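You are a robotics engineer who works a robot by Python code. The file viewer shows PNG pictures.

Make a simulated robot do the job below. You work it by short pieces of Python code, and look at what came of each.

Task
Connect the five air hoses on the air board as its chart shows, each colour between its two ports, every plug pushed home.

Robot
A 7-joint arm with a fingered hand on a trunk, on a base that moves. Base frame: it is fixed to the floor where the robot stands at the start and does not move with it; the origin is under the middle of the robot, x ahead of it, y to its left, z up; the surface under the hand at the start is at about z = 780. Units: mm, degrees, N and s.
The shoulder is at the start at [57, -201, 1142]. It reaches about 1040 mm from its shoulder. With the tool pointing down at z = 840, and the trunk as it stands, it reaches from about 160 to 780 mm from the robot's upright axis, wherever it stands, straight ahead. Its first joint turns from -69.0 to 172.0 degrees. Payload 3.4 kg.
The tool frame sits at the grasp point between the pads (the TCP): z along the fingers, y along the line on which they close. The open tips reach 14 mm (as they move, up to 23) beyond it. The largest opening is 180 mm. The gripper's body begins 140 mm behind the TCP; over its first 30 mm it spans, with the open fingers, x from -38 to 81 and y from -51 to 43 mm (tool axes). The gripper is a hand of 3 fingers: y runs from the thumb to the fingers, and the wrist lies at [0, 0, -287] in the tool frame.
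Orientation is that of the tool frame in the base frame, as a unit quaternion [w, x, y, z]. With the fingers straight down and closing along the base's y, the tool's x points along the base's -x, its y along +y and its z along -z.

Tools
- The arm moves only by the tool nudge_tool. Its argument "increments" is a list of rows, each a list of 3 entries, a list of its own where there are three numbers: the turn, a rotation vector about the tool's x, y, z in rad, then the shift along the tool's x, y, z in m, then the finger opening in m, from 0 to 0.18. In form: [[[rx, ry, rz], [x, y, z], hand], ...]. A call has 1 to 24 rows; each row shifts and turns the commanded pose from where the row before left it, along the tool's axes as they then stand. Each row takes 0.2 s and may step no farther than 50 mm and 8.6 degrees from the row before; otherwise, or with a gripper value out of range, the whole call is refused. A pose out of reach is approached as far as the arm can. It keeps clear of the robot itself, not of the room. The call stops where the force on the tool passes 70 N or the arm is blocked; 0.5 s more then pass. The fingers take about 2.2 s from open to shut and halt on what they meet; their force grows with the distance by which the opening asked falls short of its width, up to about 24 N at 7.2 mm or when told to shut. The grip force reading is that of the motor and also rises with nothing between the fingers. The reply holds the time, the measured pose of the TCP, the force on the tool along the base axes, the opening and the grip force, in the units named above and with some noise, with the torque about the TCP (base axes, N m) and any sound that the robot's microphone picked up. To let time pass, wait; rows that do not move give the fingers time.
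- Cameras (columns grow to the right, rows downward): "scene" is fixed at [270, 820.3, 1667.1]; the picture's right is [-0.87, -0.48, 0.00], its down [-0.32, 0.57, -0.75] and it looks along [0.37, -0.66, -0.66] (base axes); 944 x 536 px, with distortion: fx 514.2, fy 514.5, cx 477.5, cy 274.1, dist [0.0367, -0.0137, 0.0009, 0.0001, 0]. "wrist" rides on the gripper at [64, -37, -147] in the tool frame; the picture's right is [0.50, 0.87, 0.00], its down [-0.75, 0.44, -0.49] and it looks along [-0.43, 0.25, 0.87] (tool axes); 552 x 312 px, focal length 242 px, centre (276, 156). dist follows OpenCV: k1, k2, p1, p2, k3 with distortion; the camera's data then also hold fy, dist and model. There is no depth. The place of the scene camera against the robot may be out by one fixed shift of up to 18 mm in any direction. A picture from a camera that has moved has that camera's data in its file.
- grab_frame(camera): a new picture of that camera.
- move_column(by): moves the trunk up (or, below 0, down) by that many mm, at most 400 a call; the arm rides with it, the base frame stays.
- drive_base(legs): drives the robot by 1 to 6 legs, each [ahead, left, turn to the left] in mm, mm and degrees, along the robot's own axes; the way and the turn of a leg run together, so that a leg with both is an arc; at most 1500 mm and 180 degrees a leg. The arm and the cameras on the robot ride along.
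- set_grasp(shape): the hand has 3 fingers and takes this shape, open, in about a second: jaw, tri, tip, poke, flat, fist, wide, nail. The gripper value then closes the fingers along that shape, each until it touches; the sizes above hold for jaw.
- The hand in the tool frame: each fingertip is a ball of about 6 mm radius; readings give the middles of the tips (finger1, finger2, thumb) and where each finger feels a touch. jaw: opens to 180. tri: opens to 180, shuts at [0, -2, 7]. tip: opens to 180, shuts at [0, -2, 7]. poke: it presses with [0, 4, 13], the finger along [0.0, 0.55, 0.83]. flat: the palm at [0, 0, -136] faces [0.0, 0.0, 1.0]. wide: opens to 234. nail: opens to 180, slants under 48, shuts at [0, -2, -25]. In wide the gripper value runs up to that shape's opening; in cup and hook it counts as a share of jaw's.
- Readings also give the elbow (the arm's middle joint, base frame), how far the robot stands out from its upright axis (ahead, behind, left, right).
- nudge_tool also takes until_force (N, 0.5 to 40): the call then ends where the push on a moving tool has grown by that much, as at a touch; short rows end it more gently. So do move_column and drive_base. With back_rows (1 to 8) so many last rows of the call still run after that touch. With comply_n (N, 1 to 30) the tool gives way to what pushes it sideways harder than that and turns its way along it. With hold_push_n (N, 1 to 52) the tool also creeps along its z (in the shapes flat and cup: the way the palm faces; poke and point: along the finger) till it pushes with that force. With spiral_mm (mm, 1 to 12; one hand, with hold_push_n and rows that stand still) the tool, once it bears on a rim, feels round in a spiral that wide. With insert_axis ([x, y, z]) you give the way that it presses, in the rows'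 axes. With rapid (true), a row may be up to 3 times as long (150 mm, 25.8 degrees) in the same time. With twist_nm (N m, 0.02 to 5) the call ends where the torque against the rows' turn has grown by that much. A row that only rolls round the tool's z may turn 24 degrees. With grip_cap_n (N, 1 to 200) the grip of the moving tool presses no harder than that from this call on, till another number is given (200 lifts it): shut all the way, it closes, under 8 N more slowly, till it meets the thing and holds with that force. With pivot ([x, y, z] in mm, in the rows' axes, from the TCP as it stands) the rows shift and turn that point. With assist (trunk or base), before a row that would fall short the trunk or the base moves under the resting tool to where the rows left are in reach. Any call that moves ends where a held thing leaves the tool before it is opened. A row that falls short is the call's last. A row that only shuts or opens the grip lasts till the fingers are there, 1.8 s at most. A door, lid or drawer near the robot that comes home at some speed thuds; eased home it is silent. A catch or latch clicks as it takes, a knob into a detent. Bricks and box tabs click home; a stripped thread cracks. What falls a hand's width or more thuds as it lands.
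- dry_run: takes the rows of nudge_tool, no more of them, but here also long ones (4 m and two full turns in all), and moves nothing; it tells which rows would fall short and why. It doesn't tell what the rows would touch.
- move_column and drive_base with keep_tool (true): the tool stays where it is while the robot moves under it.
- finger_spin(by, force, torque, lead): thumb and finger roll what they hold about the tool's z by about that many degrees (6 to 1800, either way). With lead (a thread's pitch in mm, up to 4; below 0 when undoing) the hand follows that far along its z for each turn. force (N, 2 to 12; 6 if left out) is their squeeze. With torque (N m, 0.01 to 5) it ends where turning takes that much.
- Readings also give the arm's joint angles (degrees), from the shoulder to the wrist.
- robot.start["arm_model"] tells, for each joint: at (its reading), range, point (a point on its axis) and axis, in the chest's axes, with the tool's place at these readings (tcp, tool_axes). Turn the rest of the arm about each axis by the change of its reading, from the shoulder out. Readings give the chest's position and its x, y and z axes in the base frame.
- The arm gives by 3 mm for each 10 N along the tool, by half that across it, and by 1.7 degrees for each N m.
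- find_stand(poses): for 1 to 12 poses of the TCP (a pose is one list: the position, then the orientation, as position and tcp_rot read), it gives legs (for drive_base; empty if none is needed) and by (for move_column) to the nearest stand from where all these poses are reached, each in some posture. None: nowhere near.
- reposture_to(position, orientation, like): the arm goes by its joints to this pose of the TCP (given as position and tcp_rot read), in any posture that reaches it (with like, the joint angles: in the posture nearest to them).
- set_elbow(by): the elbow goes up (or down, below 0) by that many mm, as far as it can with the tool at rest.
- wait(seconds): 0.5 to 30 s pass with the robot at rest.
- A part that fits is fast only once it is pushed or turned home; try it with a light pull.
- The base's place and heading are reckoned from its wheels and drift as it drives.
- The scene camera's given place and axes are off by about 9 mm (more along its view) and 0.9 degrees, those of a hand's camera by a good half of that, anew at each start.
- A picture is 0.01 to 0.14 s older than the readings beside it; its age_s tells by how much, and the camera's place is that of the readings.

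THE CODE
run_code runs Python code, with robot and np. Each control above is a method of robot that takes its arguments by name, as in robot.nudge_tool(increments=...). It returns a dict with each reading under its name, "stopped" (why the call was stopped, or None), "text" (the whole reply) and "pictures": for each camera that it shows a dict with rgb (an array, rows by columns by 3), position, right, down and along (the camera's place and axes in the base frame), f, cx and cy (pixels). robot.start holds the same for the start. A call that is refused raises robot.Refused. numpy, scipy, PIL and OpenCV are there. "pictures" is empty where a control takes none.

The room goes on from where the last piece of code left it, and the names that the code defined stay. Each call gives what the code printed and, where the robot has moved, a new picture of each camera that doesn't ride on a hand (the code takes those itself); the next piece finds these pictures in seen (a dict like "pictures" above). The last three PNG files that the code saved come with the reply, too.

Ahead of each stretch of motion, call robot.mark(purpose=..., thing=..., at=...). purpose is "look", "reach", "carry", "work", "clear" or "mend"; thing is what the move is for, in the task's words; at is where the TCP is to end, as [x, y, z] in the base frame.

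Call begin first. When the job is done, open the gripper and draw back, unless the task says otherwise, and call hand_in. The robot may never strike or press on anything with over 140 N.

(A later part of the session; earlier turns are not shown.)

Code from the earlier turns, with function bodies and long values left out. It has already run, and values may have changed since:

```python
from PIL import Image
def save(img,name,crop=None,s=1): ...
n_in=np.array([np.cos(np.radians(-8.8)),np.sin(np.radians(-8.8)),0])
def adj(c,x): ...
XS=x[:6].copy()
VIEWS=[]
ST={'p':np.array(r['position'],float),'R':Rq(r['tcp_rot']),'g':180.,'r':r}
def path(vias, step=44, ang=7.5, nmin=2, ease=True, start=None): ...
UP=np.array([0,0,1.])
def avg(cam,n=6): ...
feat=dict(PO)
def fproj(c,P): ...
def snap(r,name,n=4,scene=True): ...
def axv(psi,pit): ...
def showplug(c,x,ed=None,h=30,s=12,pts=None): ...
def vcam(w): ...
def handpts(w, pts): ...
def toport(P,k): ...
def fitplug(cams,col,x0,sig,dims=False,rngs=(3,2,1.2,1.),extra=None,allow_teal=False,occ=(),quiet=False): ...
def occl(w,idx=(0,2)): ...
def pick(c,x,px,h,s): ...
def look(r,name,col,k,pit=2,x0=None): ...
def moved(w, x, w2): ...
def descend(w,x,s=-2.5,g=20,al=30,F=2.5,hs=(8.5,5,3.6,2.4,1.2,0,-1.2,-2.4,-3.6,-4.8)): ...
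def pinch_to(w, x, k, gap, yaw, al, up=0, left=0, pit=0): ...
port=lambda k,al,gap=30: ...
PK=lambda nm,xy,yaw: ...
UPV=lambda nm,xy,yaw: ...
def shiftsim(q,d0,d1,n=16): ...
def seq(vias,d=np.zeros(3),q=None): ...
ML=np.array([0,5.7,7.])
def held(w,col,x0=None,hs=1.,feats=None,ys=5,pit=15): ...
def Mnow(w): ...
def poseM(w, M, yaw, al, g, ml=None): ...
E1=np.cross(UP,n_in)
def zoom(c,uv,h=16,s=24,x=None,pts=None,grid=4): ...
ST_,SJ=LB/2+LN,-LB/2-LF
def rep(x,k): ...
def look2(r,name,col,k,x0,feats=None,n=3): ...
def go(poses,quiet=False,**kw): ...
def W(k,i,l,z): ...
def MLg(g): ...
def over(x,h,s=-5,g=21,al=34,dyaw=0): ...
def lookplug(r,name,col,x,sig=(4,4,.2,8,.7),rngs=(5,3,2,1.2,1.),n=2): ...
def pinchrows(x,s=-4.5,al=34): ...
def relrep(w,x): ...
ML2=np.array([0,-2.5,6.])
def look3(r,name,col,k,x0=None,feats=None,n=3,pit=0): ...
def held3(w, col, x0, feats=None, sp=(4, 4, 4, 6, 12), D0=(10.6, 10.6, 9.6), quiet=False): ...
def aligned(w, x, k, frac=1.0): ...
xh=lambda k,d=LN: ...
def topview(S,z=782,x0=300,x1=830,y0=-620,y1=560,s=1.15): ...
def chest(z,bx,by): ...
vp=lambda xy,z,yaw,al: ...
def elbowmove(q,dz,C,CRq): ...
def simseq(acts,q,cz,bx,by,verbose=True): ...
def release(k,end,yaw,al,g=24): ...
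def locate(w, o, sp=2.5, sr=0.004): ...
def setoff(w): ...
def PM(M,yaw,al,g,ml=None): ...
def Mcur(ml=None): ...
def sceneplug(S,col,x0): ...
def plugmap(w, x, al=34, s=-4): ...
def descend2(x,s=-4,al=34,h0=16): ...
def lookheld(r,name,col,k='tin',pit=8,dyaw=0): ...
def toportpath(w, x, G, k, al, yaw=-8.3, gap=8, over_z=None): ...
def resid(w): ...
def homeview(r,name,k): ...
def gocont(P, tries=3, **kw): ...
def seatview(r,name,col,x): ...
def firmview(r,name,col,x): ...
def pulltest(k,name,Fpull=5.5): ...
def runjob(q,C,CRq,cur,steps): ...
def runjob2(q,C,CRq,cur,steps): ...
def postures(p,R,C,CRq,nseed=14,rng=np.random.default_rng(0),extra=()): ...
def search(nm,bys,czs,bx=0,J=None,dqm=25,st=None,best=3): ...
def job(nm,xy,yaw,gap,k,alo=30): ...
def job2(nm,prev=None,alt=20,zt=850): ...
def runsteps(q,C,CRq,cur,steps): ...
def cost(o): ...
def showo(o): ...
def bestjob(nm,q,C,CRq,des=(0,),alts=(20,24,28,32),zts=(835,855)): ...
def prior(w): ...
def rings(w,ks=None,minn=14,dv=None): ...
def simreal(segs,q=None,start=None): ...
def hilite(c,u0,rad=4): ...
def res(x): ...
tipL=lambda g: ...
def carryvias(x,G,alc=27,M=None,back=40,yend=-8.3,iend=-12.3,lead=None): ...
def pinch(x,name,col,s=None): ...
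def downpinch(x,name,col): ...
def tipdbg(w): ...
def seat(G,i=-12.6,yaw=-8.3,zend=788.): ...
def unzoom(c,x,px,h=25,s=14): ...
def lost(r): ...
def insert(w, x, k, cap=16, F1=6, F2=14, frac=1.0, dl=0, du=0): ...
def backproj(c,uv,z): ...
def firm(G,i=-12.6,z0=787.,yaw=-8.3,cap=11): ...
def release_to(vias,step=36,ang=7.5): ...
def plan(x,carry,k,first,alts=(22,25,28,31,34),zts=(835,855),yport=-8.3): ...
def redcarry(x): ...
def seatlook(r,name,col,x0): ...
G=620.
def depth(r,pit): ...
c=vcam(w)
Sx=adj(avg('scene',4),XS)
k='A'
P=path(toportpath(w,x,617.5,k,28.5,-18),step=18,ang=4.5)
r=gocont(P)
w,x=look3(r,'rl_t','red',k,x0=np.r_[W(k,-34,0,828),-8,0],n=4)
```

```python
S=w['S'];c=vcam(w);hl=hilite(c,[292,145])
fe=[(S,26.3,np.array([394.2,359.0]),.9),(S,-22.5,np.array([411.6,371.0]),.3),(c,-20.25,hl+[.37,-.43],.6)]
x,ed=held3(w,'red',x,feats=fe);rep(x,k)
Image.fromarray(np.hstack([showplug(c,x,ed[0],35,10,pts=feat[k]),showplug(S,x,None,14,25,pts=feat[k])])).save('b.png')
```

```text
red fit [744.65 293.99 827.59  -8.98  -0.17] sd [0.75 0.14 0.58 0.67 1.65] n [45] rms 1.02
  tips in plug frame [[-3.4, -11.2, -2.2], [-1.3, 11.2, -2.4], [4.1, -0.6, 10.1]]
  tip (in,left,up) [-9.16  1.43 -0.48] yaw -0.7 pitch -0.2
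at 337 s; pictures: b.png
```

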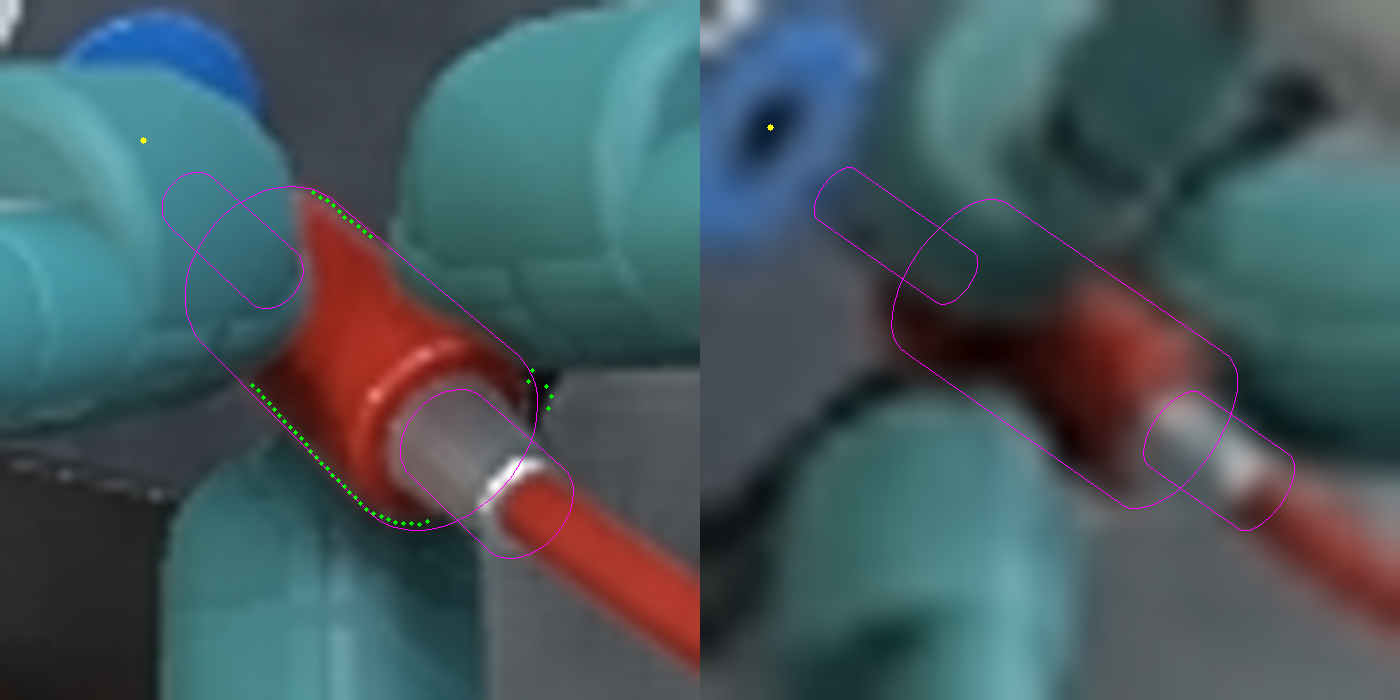

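```python
x[:3]+=n_in*1.+E1*.3-UP*.4
r=insert(w,x,k,cap=15,frac=1.)
w=homeview(r,'rl_i',k)
```

```text
t 338.8 stop None p [753.3, 303.5, 833.8] F [-4.5, 0.6, 0.1] T [-0.05, -0.01, -0.01] w 16.0 gf 7.9 q [37.8, 32.9, -67.5, 89.4, -17.2, -66.8, -90.7] el [250.0, 128.6, 1002.9]
    {'fingertips': [[11.4, 3.4, 6.3], [-10.6, 5.1, 6.3], [1.0, -8.8, 5.7]], 'touch': [[7.2, 4.2, 5.5], [-7.5, 4.1, 5.5], [-0.6, -5.4, 7.5]], "joints allow a turn about the tool's z of": [330.0, -130.0]}
    miss [-0.2  1.3  1.5]
t 341.3 stop None p [765.4, 302.0, 837.4] F [-13.7, 2.3, 5.8] T [-0.02, 0.03, 0.07] w 4.1 gf 0.0 q [39.2, 32.2, -67.3, 87.0, -16.1, -64.9, -91.3] el [256.2, 136.8, 1004.2]
    {'fingertips': [[8.5, -1.4, 9.4], [-7.8, 1.3, 7.0], [0.2, -5.8, 4.7]], 'touch': [[4.7, 1.4, 6.6], [-7.2, -1.2, 10.5], [-2.2, -4.6, 10.1]], "joints allow a turn about the tool's z of": [330.0, -130.0]}
    miss [-5.9  2.4  4.2]
  view [ -1.59 -10.75  -1.14] [ 0.02  0.12 -1.13] {'sup': 82, 'P': 87} res 0.0
  fingers at [-6.92 -0.15  7.18]
at 341 s; pictures: scene, a.png
```

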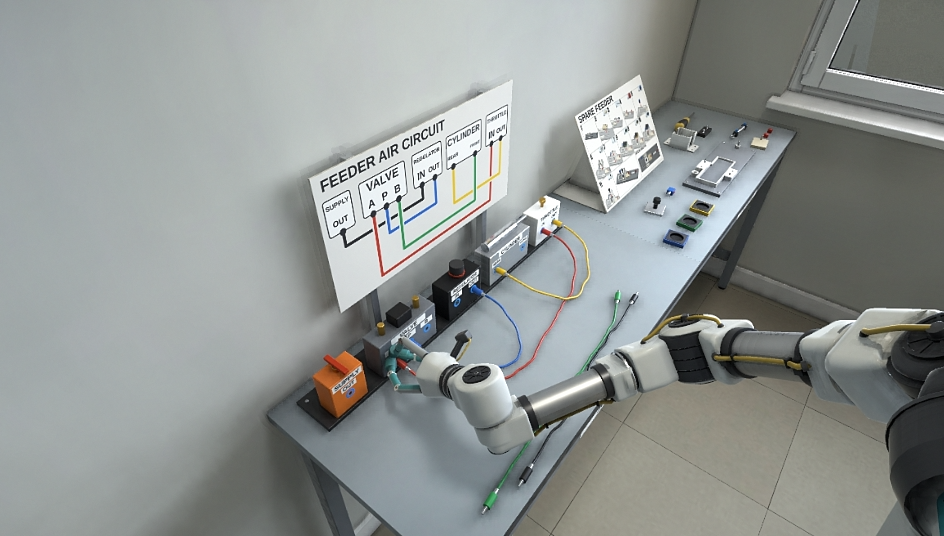

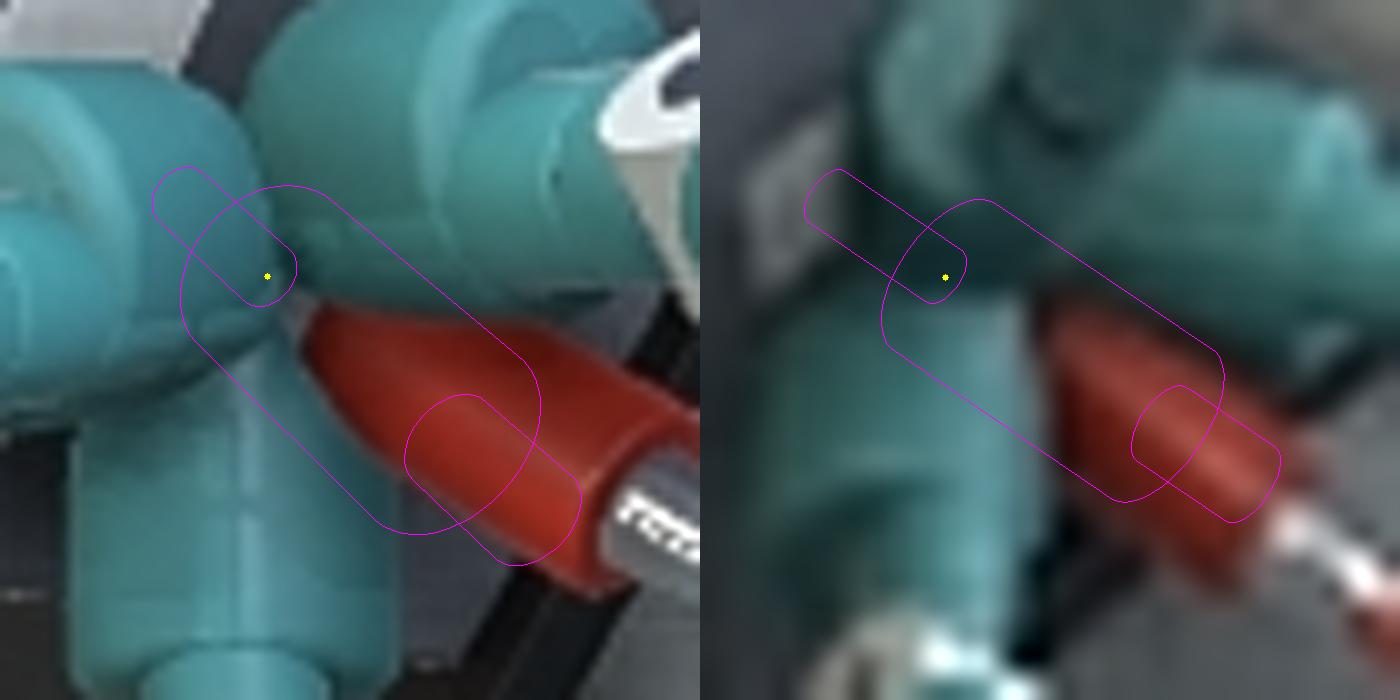

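```python
w=snap(ST['r'],'rl_i2',n=4,scene=False);locate(w,rings(w));c=vcam(w);Sx=adj(avg('scene',5),XS)
x,ed=fitplug([c,Sx],'red',np.r_[W('A',-26,-1,820),-8,22],[6,6,6,12,15],occ=occl(w),allow_teal=False,rngs=(6,4,3,2,1.2,1));relrep(w,x);rep(x,'A')
Image.fromarray(np.hstack([showplug(c,x,ed[0],45,8,pts=feat['A']),showplug(Sx,x,ed[1],20,18,pts=feat['A'])])).save('a.png');save(w['rgb'],'b.png',None,2)
print([toport(p,'A').round(1) for p in handpts(w,w['r']['fingertips'])],[toport(p,'A').round(1) for p in handpts(w,w['r']['touch'])])
```

```text
view [ -1.59 -10.76  -1.13] [ 0.02  0.12 -1.13] {'sup': 82, 'P': 87} res 0.0
red fit [754.88 288.55 823.64  -3.33   9.1 ] sd [0.68 0.18 0.69 0.94 2.74] n [59, 11] rms 0.79
  tips in plug frame [[19.3, -8.4, 6.0], [19.7, 8.3, 4.7], [20.3, 0.2, 12.0]]
  tip (in,left,up) [ 1.32  0.08 -0.2 ] yaw 5.0 pitch 9.1
[array([-5.8, -8.9,  4.6]), array([-6.6,  7.7,  3.4]), array([-6.5, -0.4, 10.7])] [array([-8.9, -4.6,  3.5]), array([-2.5,  6.4,  3.9]), array([-2. ,  1.3,  7.1])]
at 341 s; pictures: a.png, b.png
```

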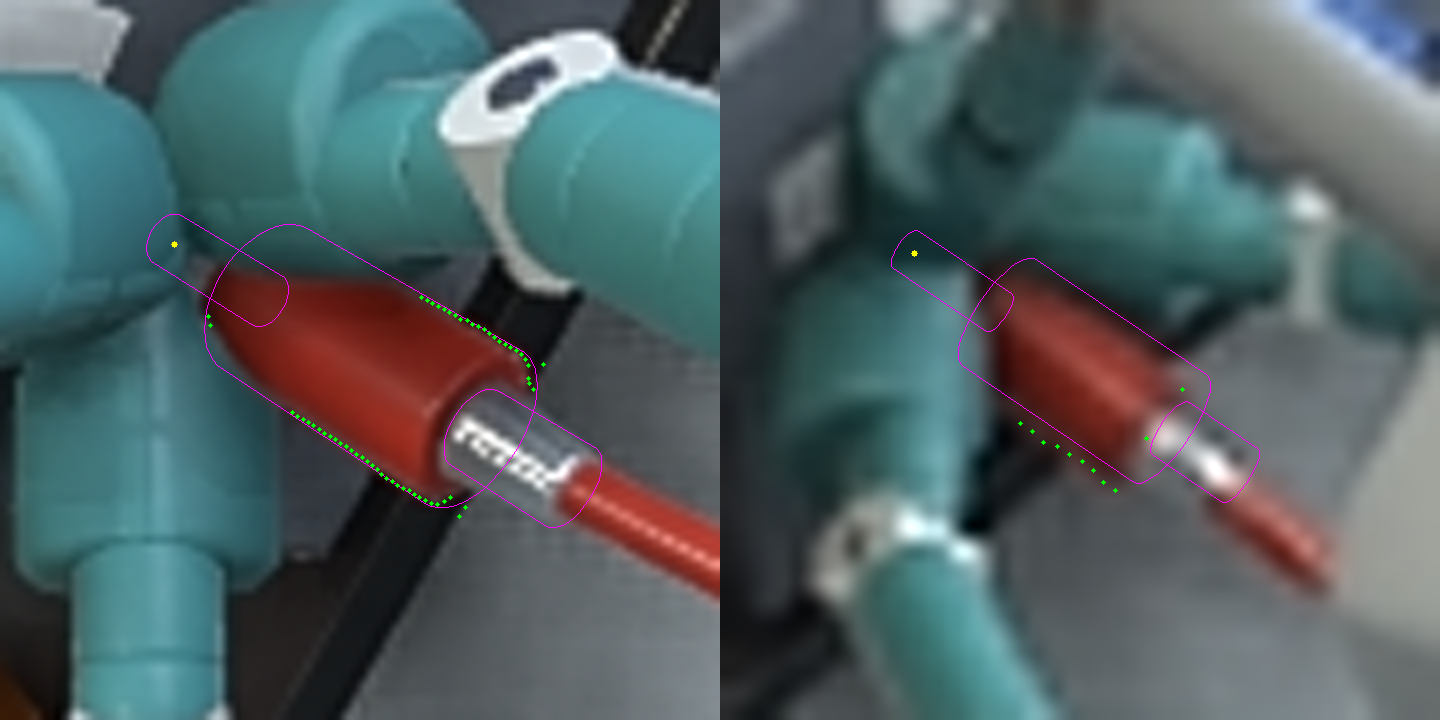

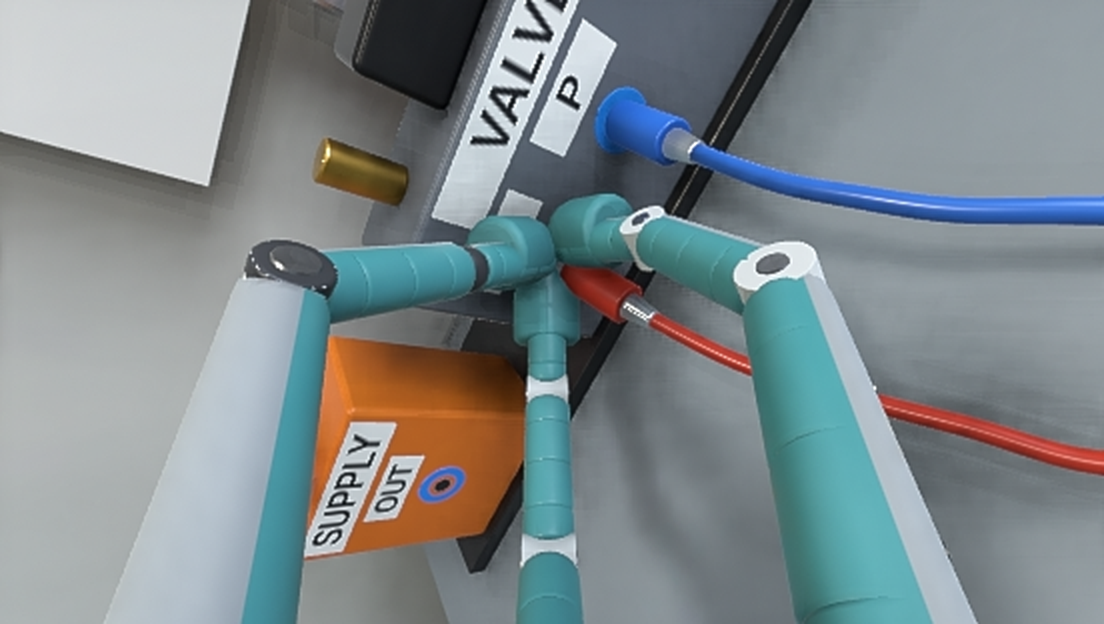

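```python
p0,R0=ST['p'].copy(),ST['R'].copy();print(p0,ST['r']['position'])
robot.mark(purpose='mend',thing='grip the red plug anew in port A',at=list(map(float,p0-n_in*4+UP*8)))
r=go([(p0-n_in*2.5+UP*2.5,R0,0),(p0-n_in*4+UP*5,R0,10),(p0-n_in*3.5+UP*8,R0,20),(p0-n_in*3.5+UP*9,R0,26)])
w=snap(r,'rl_i3',n=4,scene=False);locate(w,rings(w));c=vcam(w);Sx=adj(avg('scene',5),XS)
save(w['rgb'],'b.png',None,2)
Image.fromarray(np.hstack([showplug(c,x,None,45,8,pts=feat['A']),showplug(Sx,x,None,20,18,pts=feat['A'])])).save('a.png')
```

```text
[771.34 299.58 833.21] [765.4, 302.0, 837.4]
t 342.7 stop None p [763.1, 301.7, 839.9] F [-11.2, 1.8, -3.9] T [0.0, 0.01, 0.01] w 27.0 gf 0.1 q [39.1, 32.7, -67.2, 88.7, -15.5, -66.2, -91.9] el [253.8, 131.8, 1005.8]
    {'fingertips': [[17.2, 10.1, 7.4], [-17.9, 9.4, 8.0], [0.1, -13.9, 4.7]], 'touch': [None, None, [-3.4, -14.1, 12.0]], "joints allow a turn about the tool's z of": [330.0, -130.0]}
    miss [-4.8  1.6 -2.3]
  view [ -1.45 -10.7   -1.38] [ 0.1   0.12 -1.17] {'sup': 80, 'A': 54, 'P': 85} res 0.1
at 343 s; pictures: scene, b.png, a.png
```

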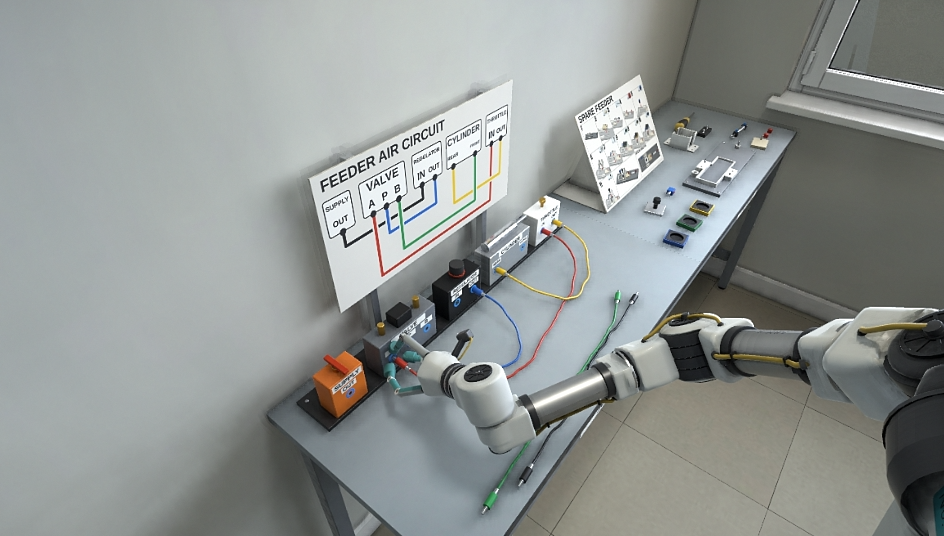

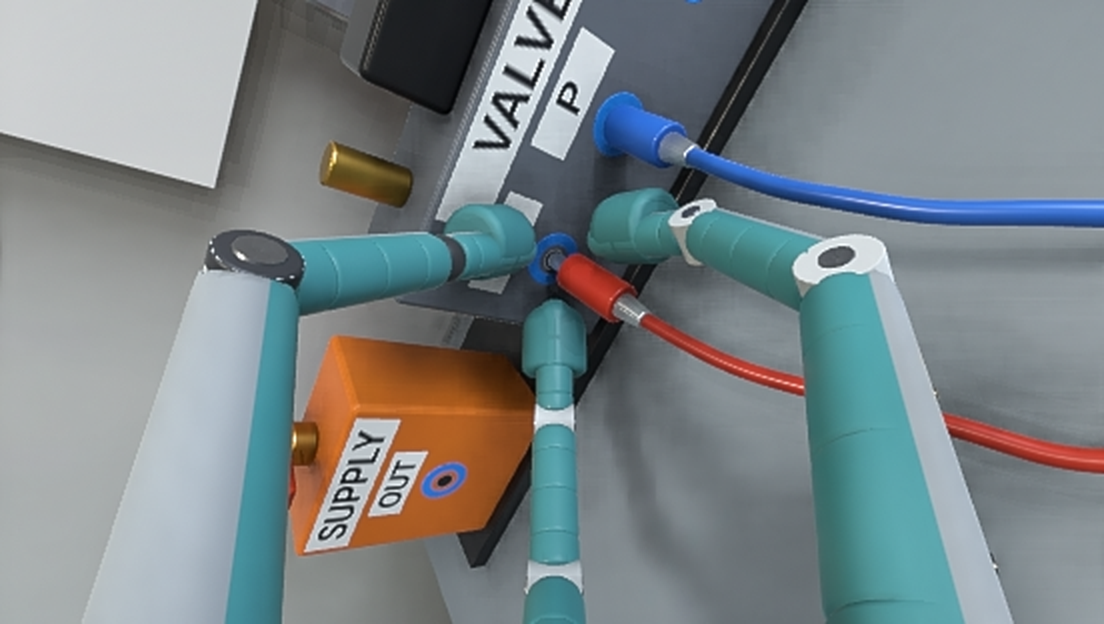

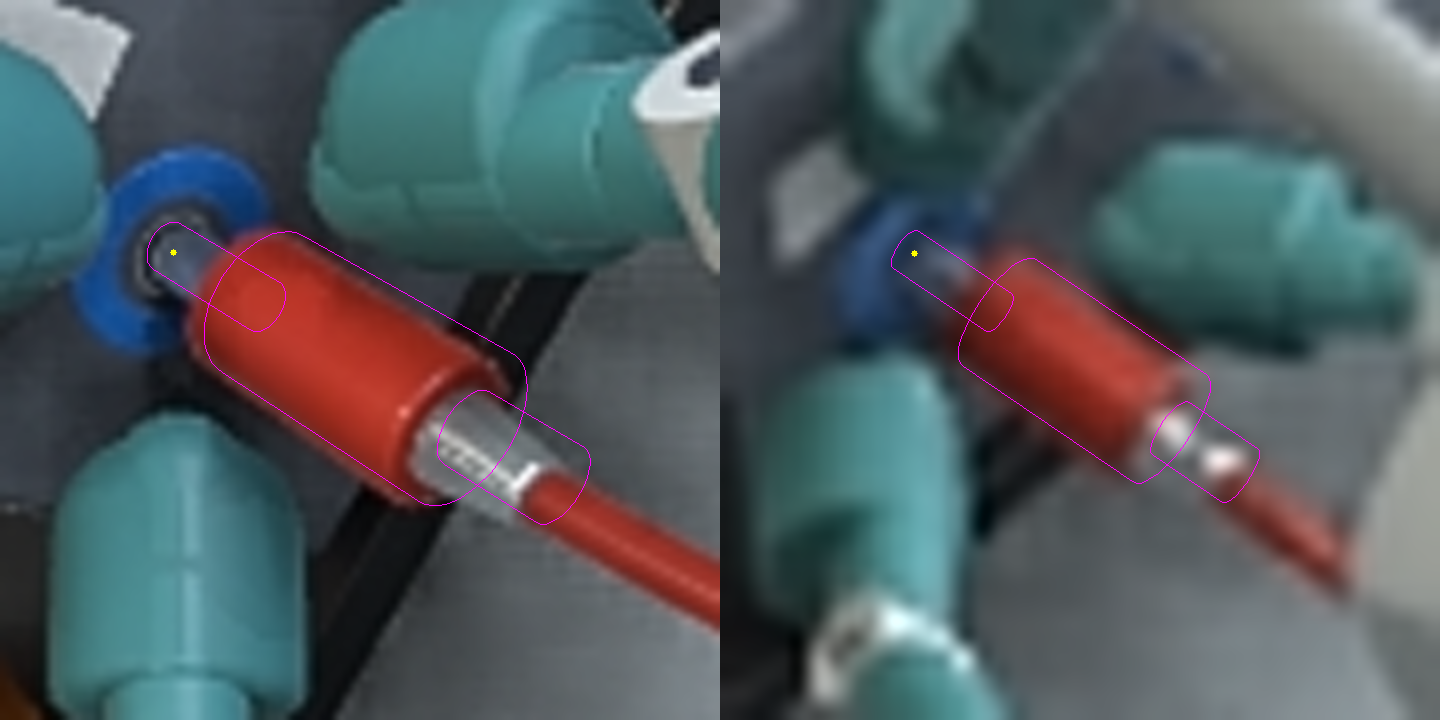

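```python
x,ed=fitplug([c,Sx],'red',x,[4,4,4,8,8],occ=occl(w),allow_teal=False,rngs=(4,3,2,1.2,1),extra=lambda x:(lambda t:t[1:]/.5)(toport(x[:3]+axv(x[3],x[4])*(ST_-toport(x[:3]+axv(x[3],x[4])*ST_,'A')[0]),'A')));rep(x,'A')
Image.fromarray(np.hstack([showplug(c,x,ed[0],45,8,pts=feat['A']),showplug(Sx,x,ed[1],20,18,pts=feat['A'])])).save('a.png')
print(ST['off'],ML,ML2,ST['p'],ST['r']['position'])
MG=np.array([0,-1.2,6.])
a=axv(x[3],x[4])
vias=[PM(x[:3]+a*7+UP*4,-14,24,25,MG),PM(x[:3]-a*2+UP*1.5,x[3]-1,16,24,MG)]
P=path(vias,step=8,ang=4);showo(simreal([('re',P)]));print([toport(p[0],'A').round(1) for p in P],toport(ST['p'],'A'))
```

```text
red fit [753.63 288.67 827.13  -5.29   9.23] sd [0.62 0.12 0.61 0.51 1.82] n [107, 16] rms 0.82
  tip (in,left,up) [ 0.12 -0.86  3.35] yaw 3.0 pitch 9.2
[-1.44 11.14  0.16] [0.  5.7 7. ] [ 0.  -2.5  6. ] [767.87 300.09 842.21] [763.1, 301.7, 839.9]
   re       32   39  -69   86  -40  -50  -75 |  209   90 1000 sv 0.32 e 0 z 999..1004 dq 5
[array([-16.3,  10.9,  12.4]), array([-22.3,  10.4,   8.9]), array([-28.1,   9.7,   5.6]), array([-32.2,   9.1,   3.3]), array([-35.1,   8.7,   1.8]), array([-36.4,   8.4,   1.1]), array([-36.8,   8.3,   1. ])] [-13.36  11.13  14.22]
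at 343 s; pictures: a.png
```

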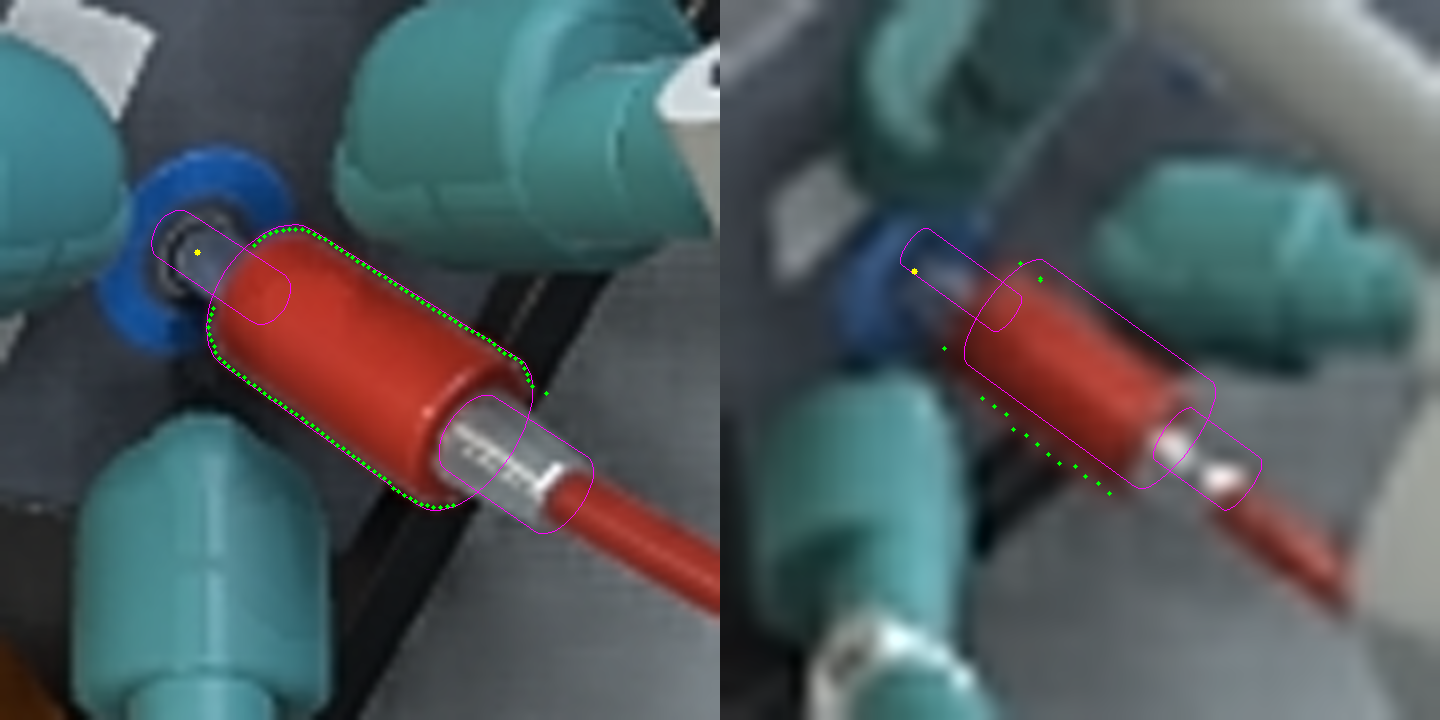

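```python
def hang(cams,col,x,k,w):
    def ex(x):
        a=axv(x[3],x[4]);t=toport(x[:3],k)[0];return toport(x[:3]-a*t/(a@n_in),k)[1:]/.03
    x,ed=fitplug(cams,col,x,[4,4,4,8,8],occ=occl(w),allow_teal=False,rngs=(3,2,1.2,1),extra=ex);rep(x,k);return x,ed
x,ed=hang([c,Sx],'red',np.r_[757.3,290,824.5,-5,9],'A',w)
Image.fromarray(np.hstack([showplug(c,x,ed[0],45,8,pts=feat['A']),showplug(Sx,x,ed[1],20,18,pts=feat['A'])])).save('b.png')
a=axv(x[3],x[4])
vias=[PM(x[:3]+a*6+UP*4.5,-14,24,25,MG),PM(x[:3]-a*2+UP*1.5,x[3]-1.5,16,25,MG)]
P=path(vias,step=8,ang=4)
r=go(P)
w=snap(r,'rl_i4',n=4,scene=False);locate(w,rings(w));setoff(w);c=vcam(w);Sx=adj(avg('scene',5),XS)
x,ed=hang([c,Sx],'red',x,'A',w);relrep(w,x)
Image.fromarray(np.hstack([showplug(c,x,ed[0],45,8,pts=feat['A']),showplug(Sx,x,ed[1],20,18,pts=feat['A'])])).save('a.png')
```

```text
red fit [756.11 289.07 824.98  -4.71   7.34] sd [0.67 0.14 0.72 0.48 1.93] n [105, 15] rms 1.21
  tip (in,left,up) [2.62 0.16 0.34] yaw 3.6 pitch 7.3
t 344.8 stop None p [746.6, 302.1, 827.8] F [-0.8, 0.7, 0.6] T [0.01, -0.03, 0.01] w 25.4 gf 0.2 q [32.5, 38.8, -68.8, 85.0, -40.9, -49.6, -75.0] el [213.0, 96.1, 1001.1]
    {'fingertips': [[16.3, 9.9, 6.6], [-16.8, 9.9, 7.9], [-0.1, -19.7, 7.7]], "joints allow a turn about the tool's z of": [360.0, -140.0]}
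    miss [-0.1  1.   0.9]
  view [ -2.1  -10.28  -0.56] [ 0.04  0.11 -1.16] {'sup': 74, 'A': 35, 'P': 93} res 0.2
red fit [755.63 288.55 824.87  -3.41   7.46] sd [0.83 0.27 0.46 0.75 1.31] n [79, 12] rms 0.65
  tip (in,left,up) [2.18 0.17 0.28] yaw 4.9 pitch 7.5
  tips in plug frame [[-7.6, -16.1, -8.7], [-4.9, 16.9, -9.6], [5.9, 0.0, 17.9]]
at 345 s; pictures: scene, b.png, a.png
```

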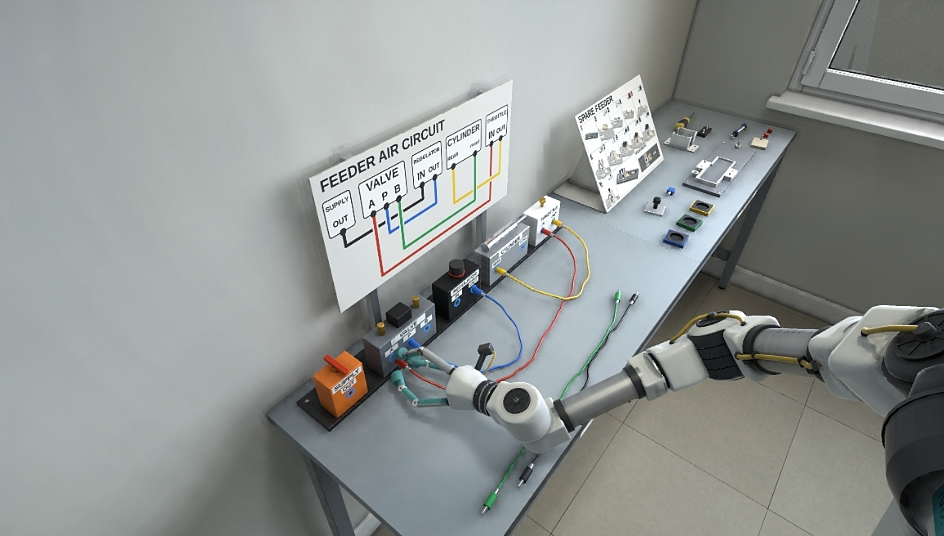

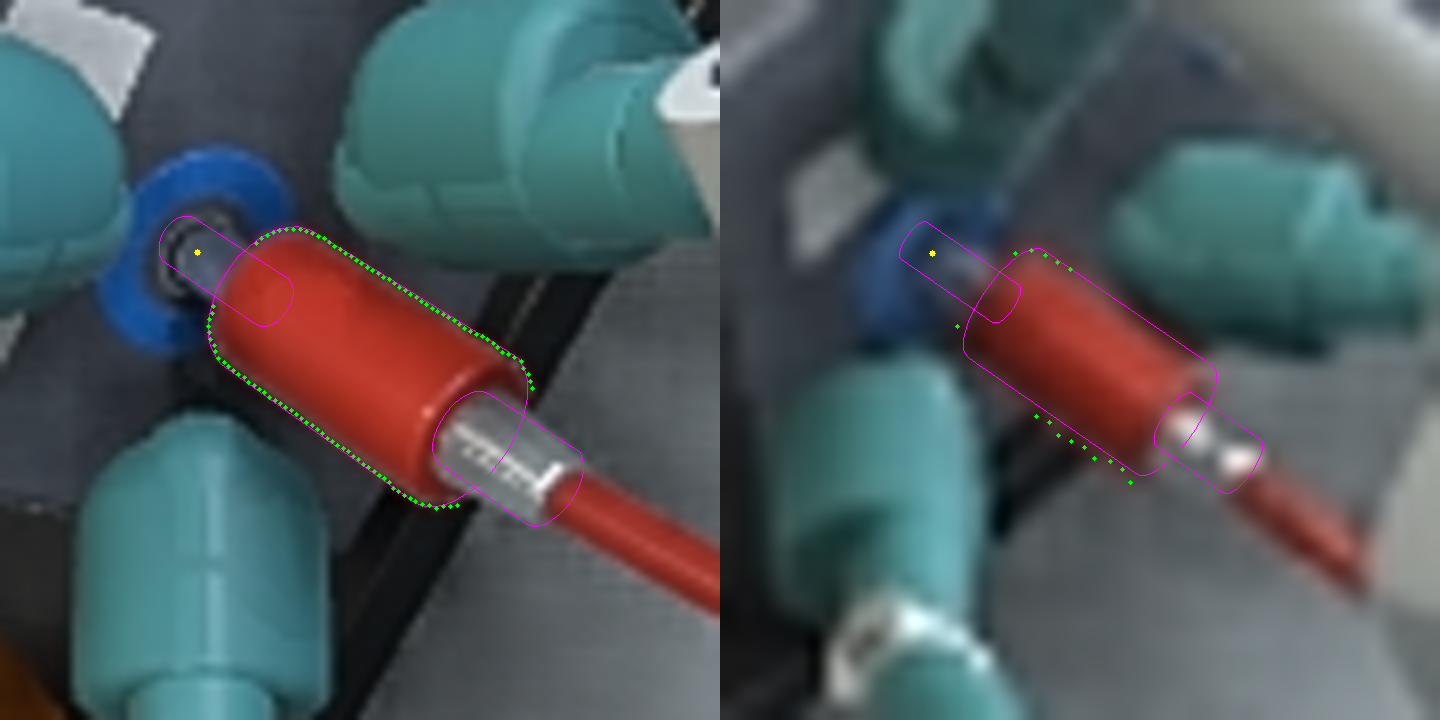

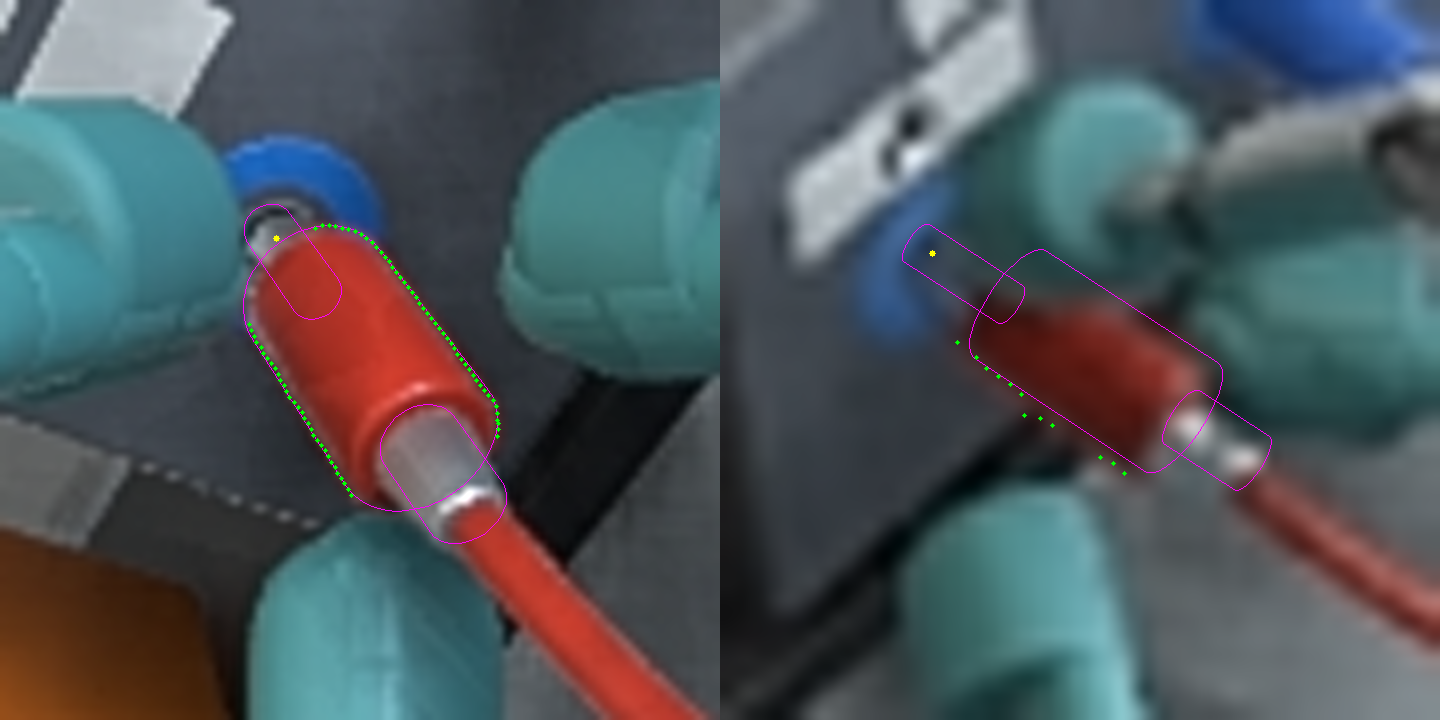

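```python
p0,R0=ST['p'].copy(),ST['R'].copy()
r=go([(p0-UP*.4,R0,15),(p0-UP*.6,R0,0),(p0-UP*.6,R0,0)],grip_cap_n=9)
w=snap(r,'rl_i5',n=4,scene=False);locate(w,rings(w));c=vcam(w);Sx=adj(avg('scene',5),XS)
x,ed=hang([c],'red',x,'A',w);relrep(w,x)
Image.fromarray(np.hstack([showplug(c,x,ed[0],45,8,pts=feat['A']),showplug(Sx,x,None,20,18,pts=feat['A'])])).save('a.png')
```

```text
t 346.5 stop None p [747.0, 302.0, 827.4] F [-0.9, 0.0, 0.7] T [0.04, -0.03, 0.02] w 13.5 gf 9.1 q [32.6, 38.9, -68.8, 84.9, -40.9, -49.2, -75.0] el [213.0, 96.1, 1001.1]
    {'fingertips': [[9.1, 5.1, 7.1], [-9.6, 5.7, 7.4], [-0.3, -11.2, 5.7]], 'touch': [[5.2, 3.6, 6.6], [-7.6, 3.8, 6.0], [0.3, -7.6, 8.1]], "joints allow a turn about the tool's z of": [360.0, -140.0]}
    miss [0.3 0.9 1.1]
  view [ -1.19 -10.49  -1.18] [-0.02  0.12 -1.17] {'sup': 74, 'A': 33, 'P': 92} res 0.1
red fit [753.59 287.48 826.38  -0.76   3.58] sd [1.95 0.71 1.07 1.62 2.6 ] n [25] rms 0.71
  tip (in,left,up) [0.34 0.04 0.02] yaw 7.6 pitch 3.6
  tips in plug frame [[-2.6, -7.7, -7.1], [-0.9, 10.9, -7.9], [2.3, 1.5, 8.6]]
at 347 s; pictures: scene, a.png
```

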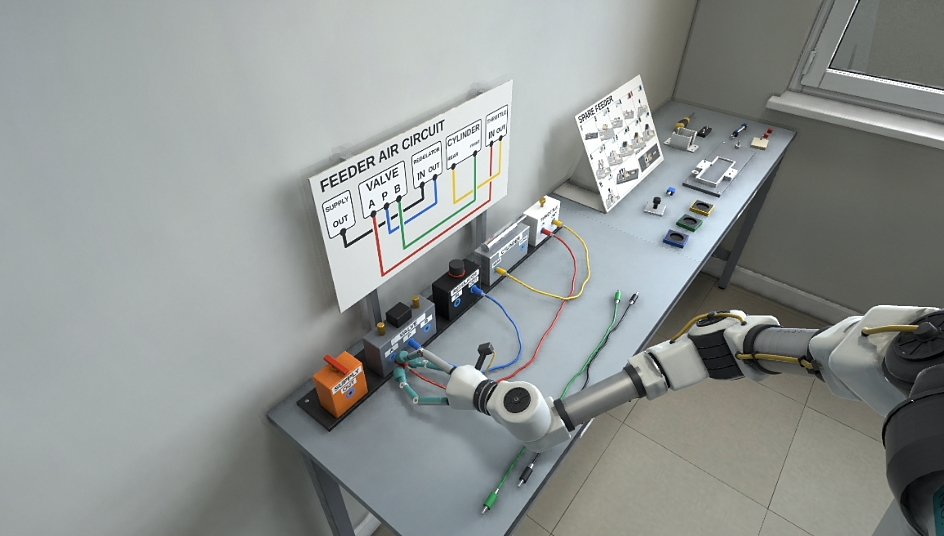

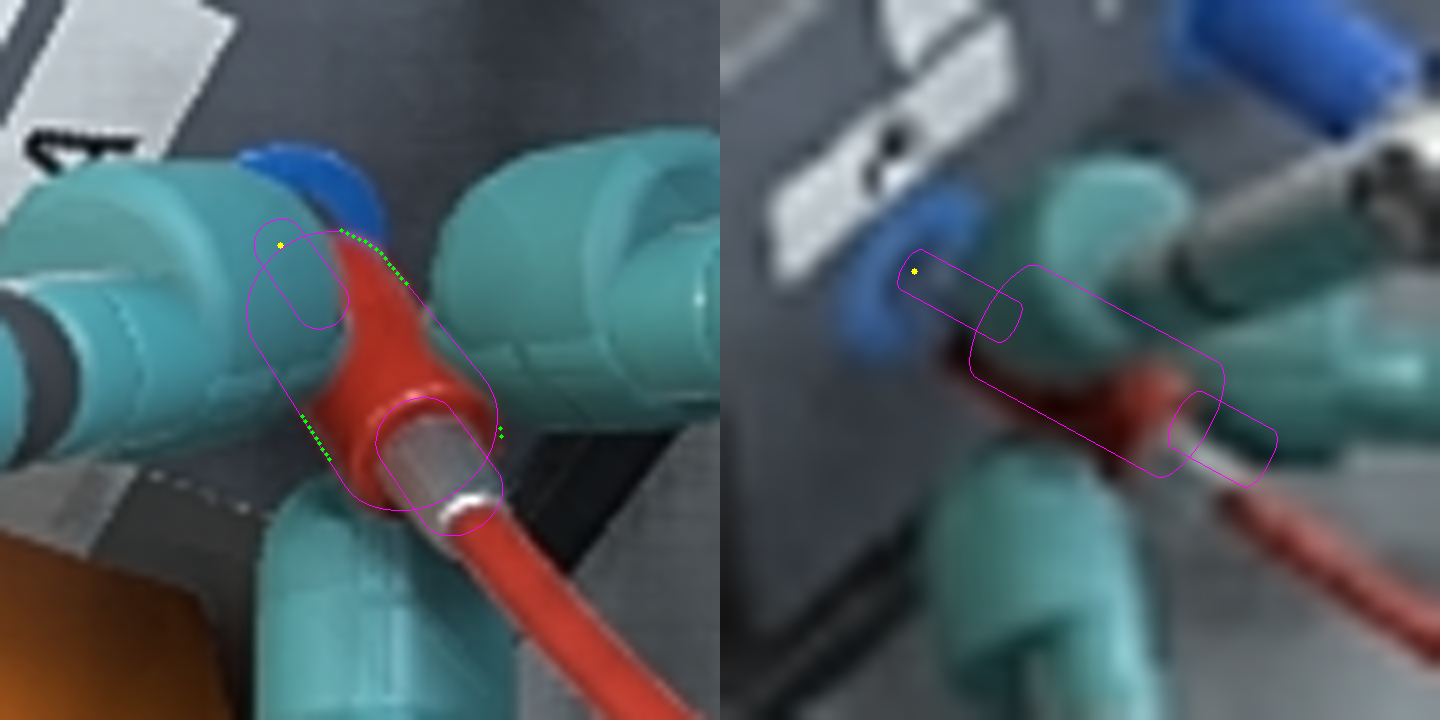

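```python
x=np.r_[756.3,289.,824.8,-4.5,7.3]
f,t0=aligned(w,x,'A',.85);print(t0)
robot.mark(purpose='work',thing='push the plug home in port A',at=list(map(float,f(14)[0])))
r=go([f(t0[0]+.5,0,0,.5),f(t0[0]+1.5),f(6.5),f(9),f(11)],until_force=8,grip_cap_n=11)
if not lost(r):
    r=go([f(d,0,max(0,d-14)*.04) for d in (13,15,17,19,21,23,24.5)],until_force=13,grip_cap_n=15)
w=homeview(r,'rl_i6','A')
```

```text
[2.82 0.22 0.14]
t 347.9 stop None p [751.6, 301.7, 832.0] F [-5.4, -0.2, 2.0] T [0.02, -0.02, 0.03] w 13.8 gf 10.3 q [35.3, 37.7, -68.9, 88.4, -27.5, -54.7, -84.8] el [228.8, 100.1, 1005.1]
    {'fingertips': [[8.7, 5.3, 6.9], [-10.8, 7.2, 6.5], [0.1, -10.0, 6.7]], 'touch': [[6.0, 4.5, 5.9], [-7.3, 4.8, 6.1], [0.5, -7.1, 7.8]], "joints allow a turn about the tool's z of": [350.0, -130.0]}
    miss [-3.4 -0.1  2. ]
t 349.5 stop None p [759.4, 301.6, 833.1] F [-16.7, 1.3, 3.1] T [-0.02, 0.03, -0.04] w 14.1 gf 14.6 q [36.2, 37.0, -68.8, 86.7, -26.8, -53.6, -85.2] el [234.2, 107.6, 1006.0]
    {'fingertips': [[9.3, 6.2, 6.0], [-8.9, 7.3, 7.0], [0.1, -9.0, 4.7]], 'touch': [[5.7, 5.1, 5.5], [-7.2, 6.6, 6.3], [-0.2, -6.3, 6.2]], "joints allow a turn about the tool's z of": [360.0, -130.0], 'heard': 'snap'}
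    miss [-8.9  1.8  2.6]
  view [ -1.54 -10.18  -0.64] [ 0.08  0.1  -1.2 ] {'sup': 78, 'A': 17, 'P': 92} res 0.1
  fingers at [-13.27  -0.19   3.15]
at 350 s; pictures: scene, a.png
```

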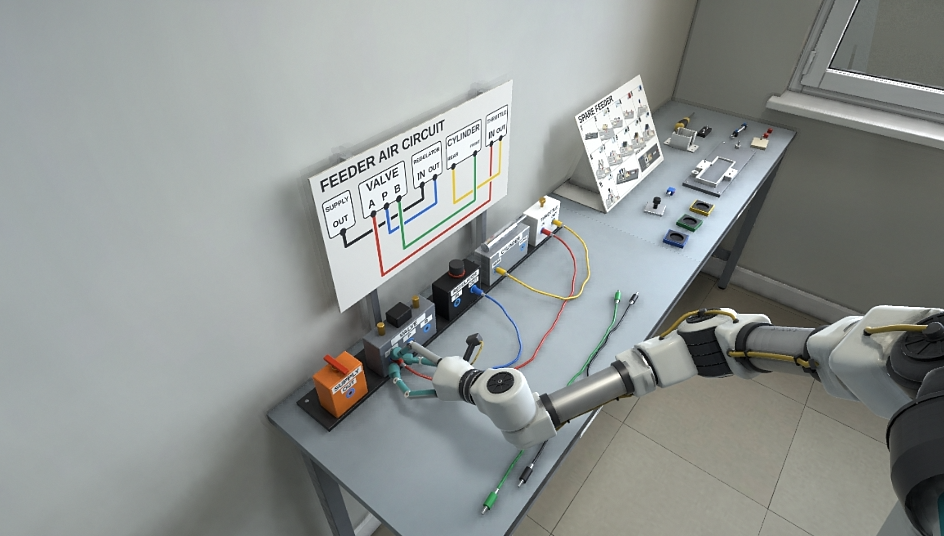

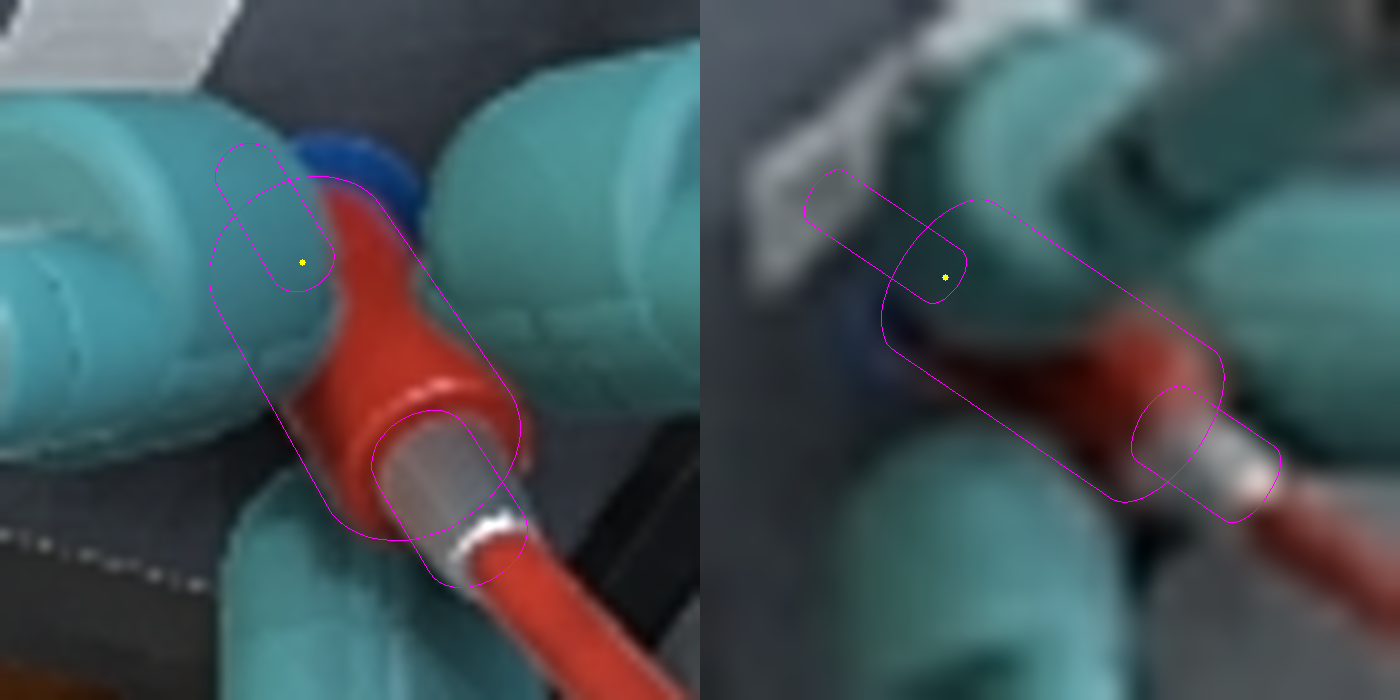

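```python
w0=w;p0,R0=ST['p'].copy(),ST['R'].copy()
r=go([(p0+n_in*d,R0,0) for d in (1.2,2.4,3.4)],until_force=6)
w=homeview(r,'rl_i7','A')
c0,c1=vcam(w0),vcam(w)
for cc in (c0,c1):
    h=hilite(cc,fproj(cc,xh('A')[:3]-n_in*20)[0]);ss=np.linspace(-28,-14,57);d=[np.linalg.norm(fproj(cc,xh('A')[:3]+n_in*s)[0]-h) for s in ss];print(h,ss[np.argmin(d)],min(d))
for nm,k_ in (('bl_i3','P'),('yr_i2','tout'),('yl_home2','rear')):
    cc=vcam([v for v in VIEWS if v['name']==nm][-1]);h=hilite(cc,fproj(cc,xh(k_)[:3]-n_in*20)[0]);d=[np.linalg.norm(fproj(cc,xh(k_)[:3]+n_in*s)[0]-h) for s in ss];print(nm,h,ss[np.argmin(d)],min(d))
```

```text
t 350.4 stop None p [761.7, 303.0, 833.8] F [-21.7, 0.8, 5.8] T [0.03, 0.03, 0.02] w 14.4 gf 14.6 q [36.4, 36.8, -68.8, 86.3, -26.6, -53.3, -85.2] el [234.3, 105.0, 1003.6]
    {'fingertips': [[9.3, 6.2, 6.0], [-9.1, 8.5, 7.2], [-1.6, -8.7, 3.7]], 'touch': [[6.0, 5.2, 6.0], [-6.0, 5.6, 6.2], [-0.4, -5.3, 5.9]], "joints allow a turn about the tool's z of": [360.0, -130.0]}
    miss [-1.2  1.3  0.9]
  view [ -1.43 -11.58  -1.25] [ 0.06  0.11 -1.24] {'sup': 77, 'A': 16, 'P': 93} res 0.2
  fingers at [-11.43   0.1    3.76]
[289.3  149.38] -21.75 1.7516335628391115
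[290.86 150.89] -21.5 1.3505197344868378
bl_i3 [295.29 153.9 ] -21.5 1.5110494094474456
yr_i2 [290.48 155.02] -20.5 2.0198808654440685
yl_home2 [277.34 148.2 ] -18.75 0.38799381190487553
at 351 s; pictures: scene, a.png
```

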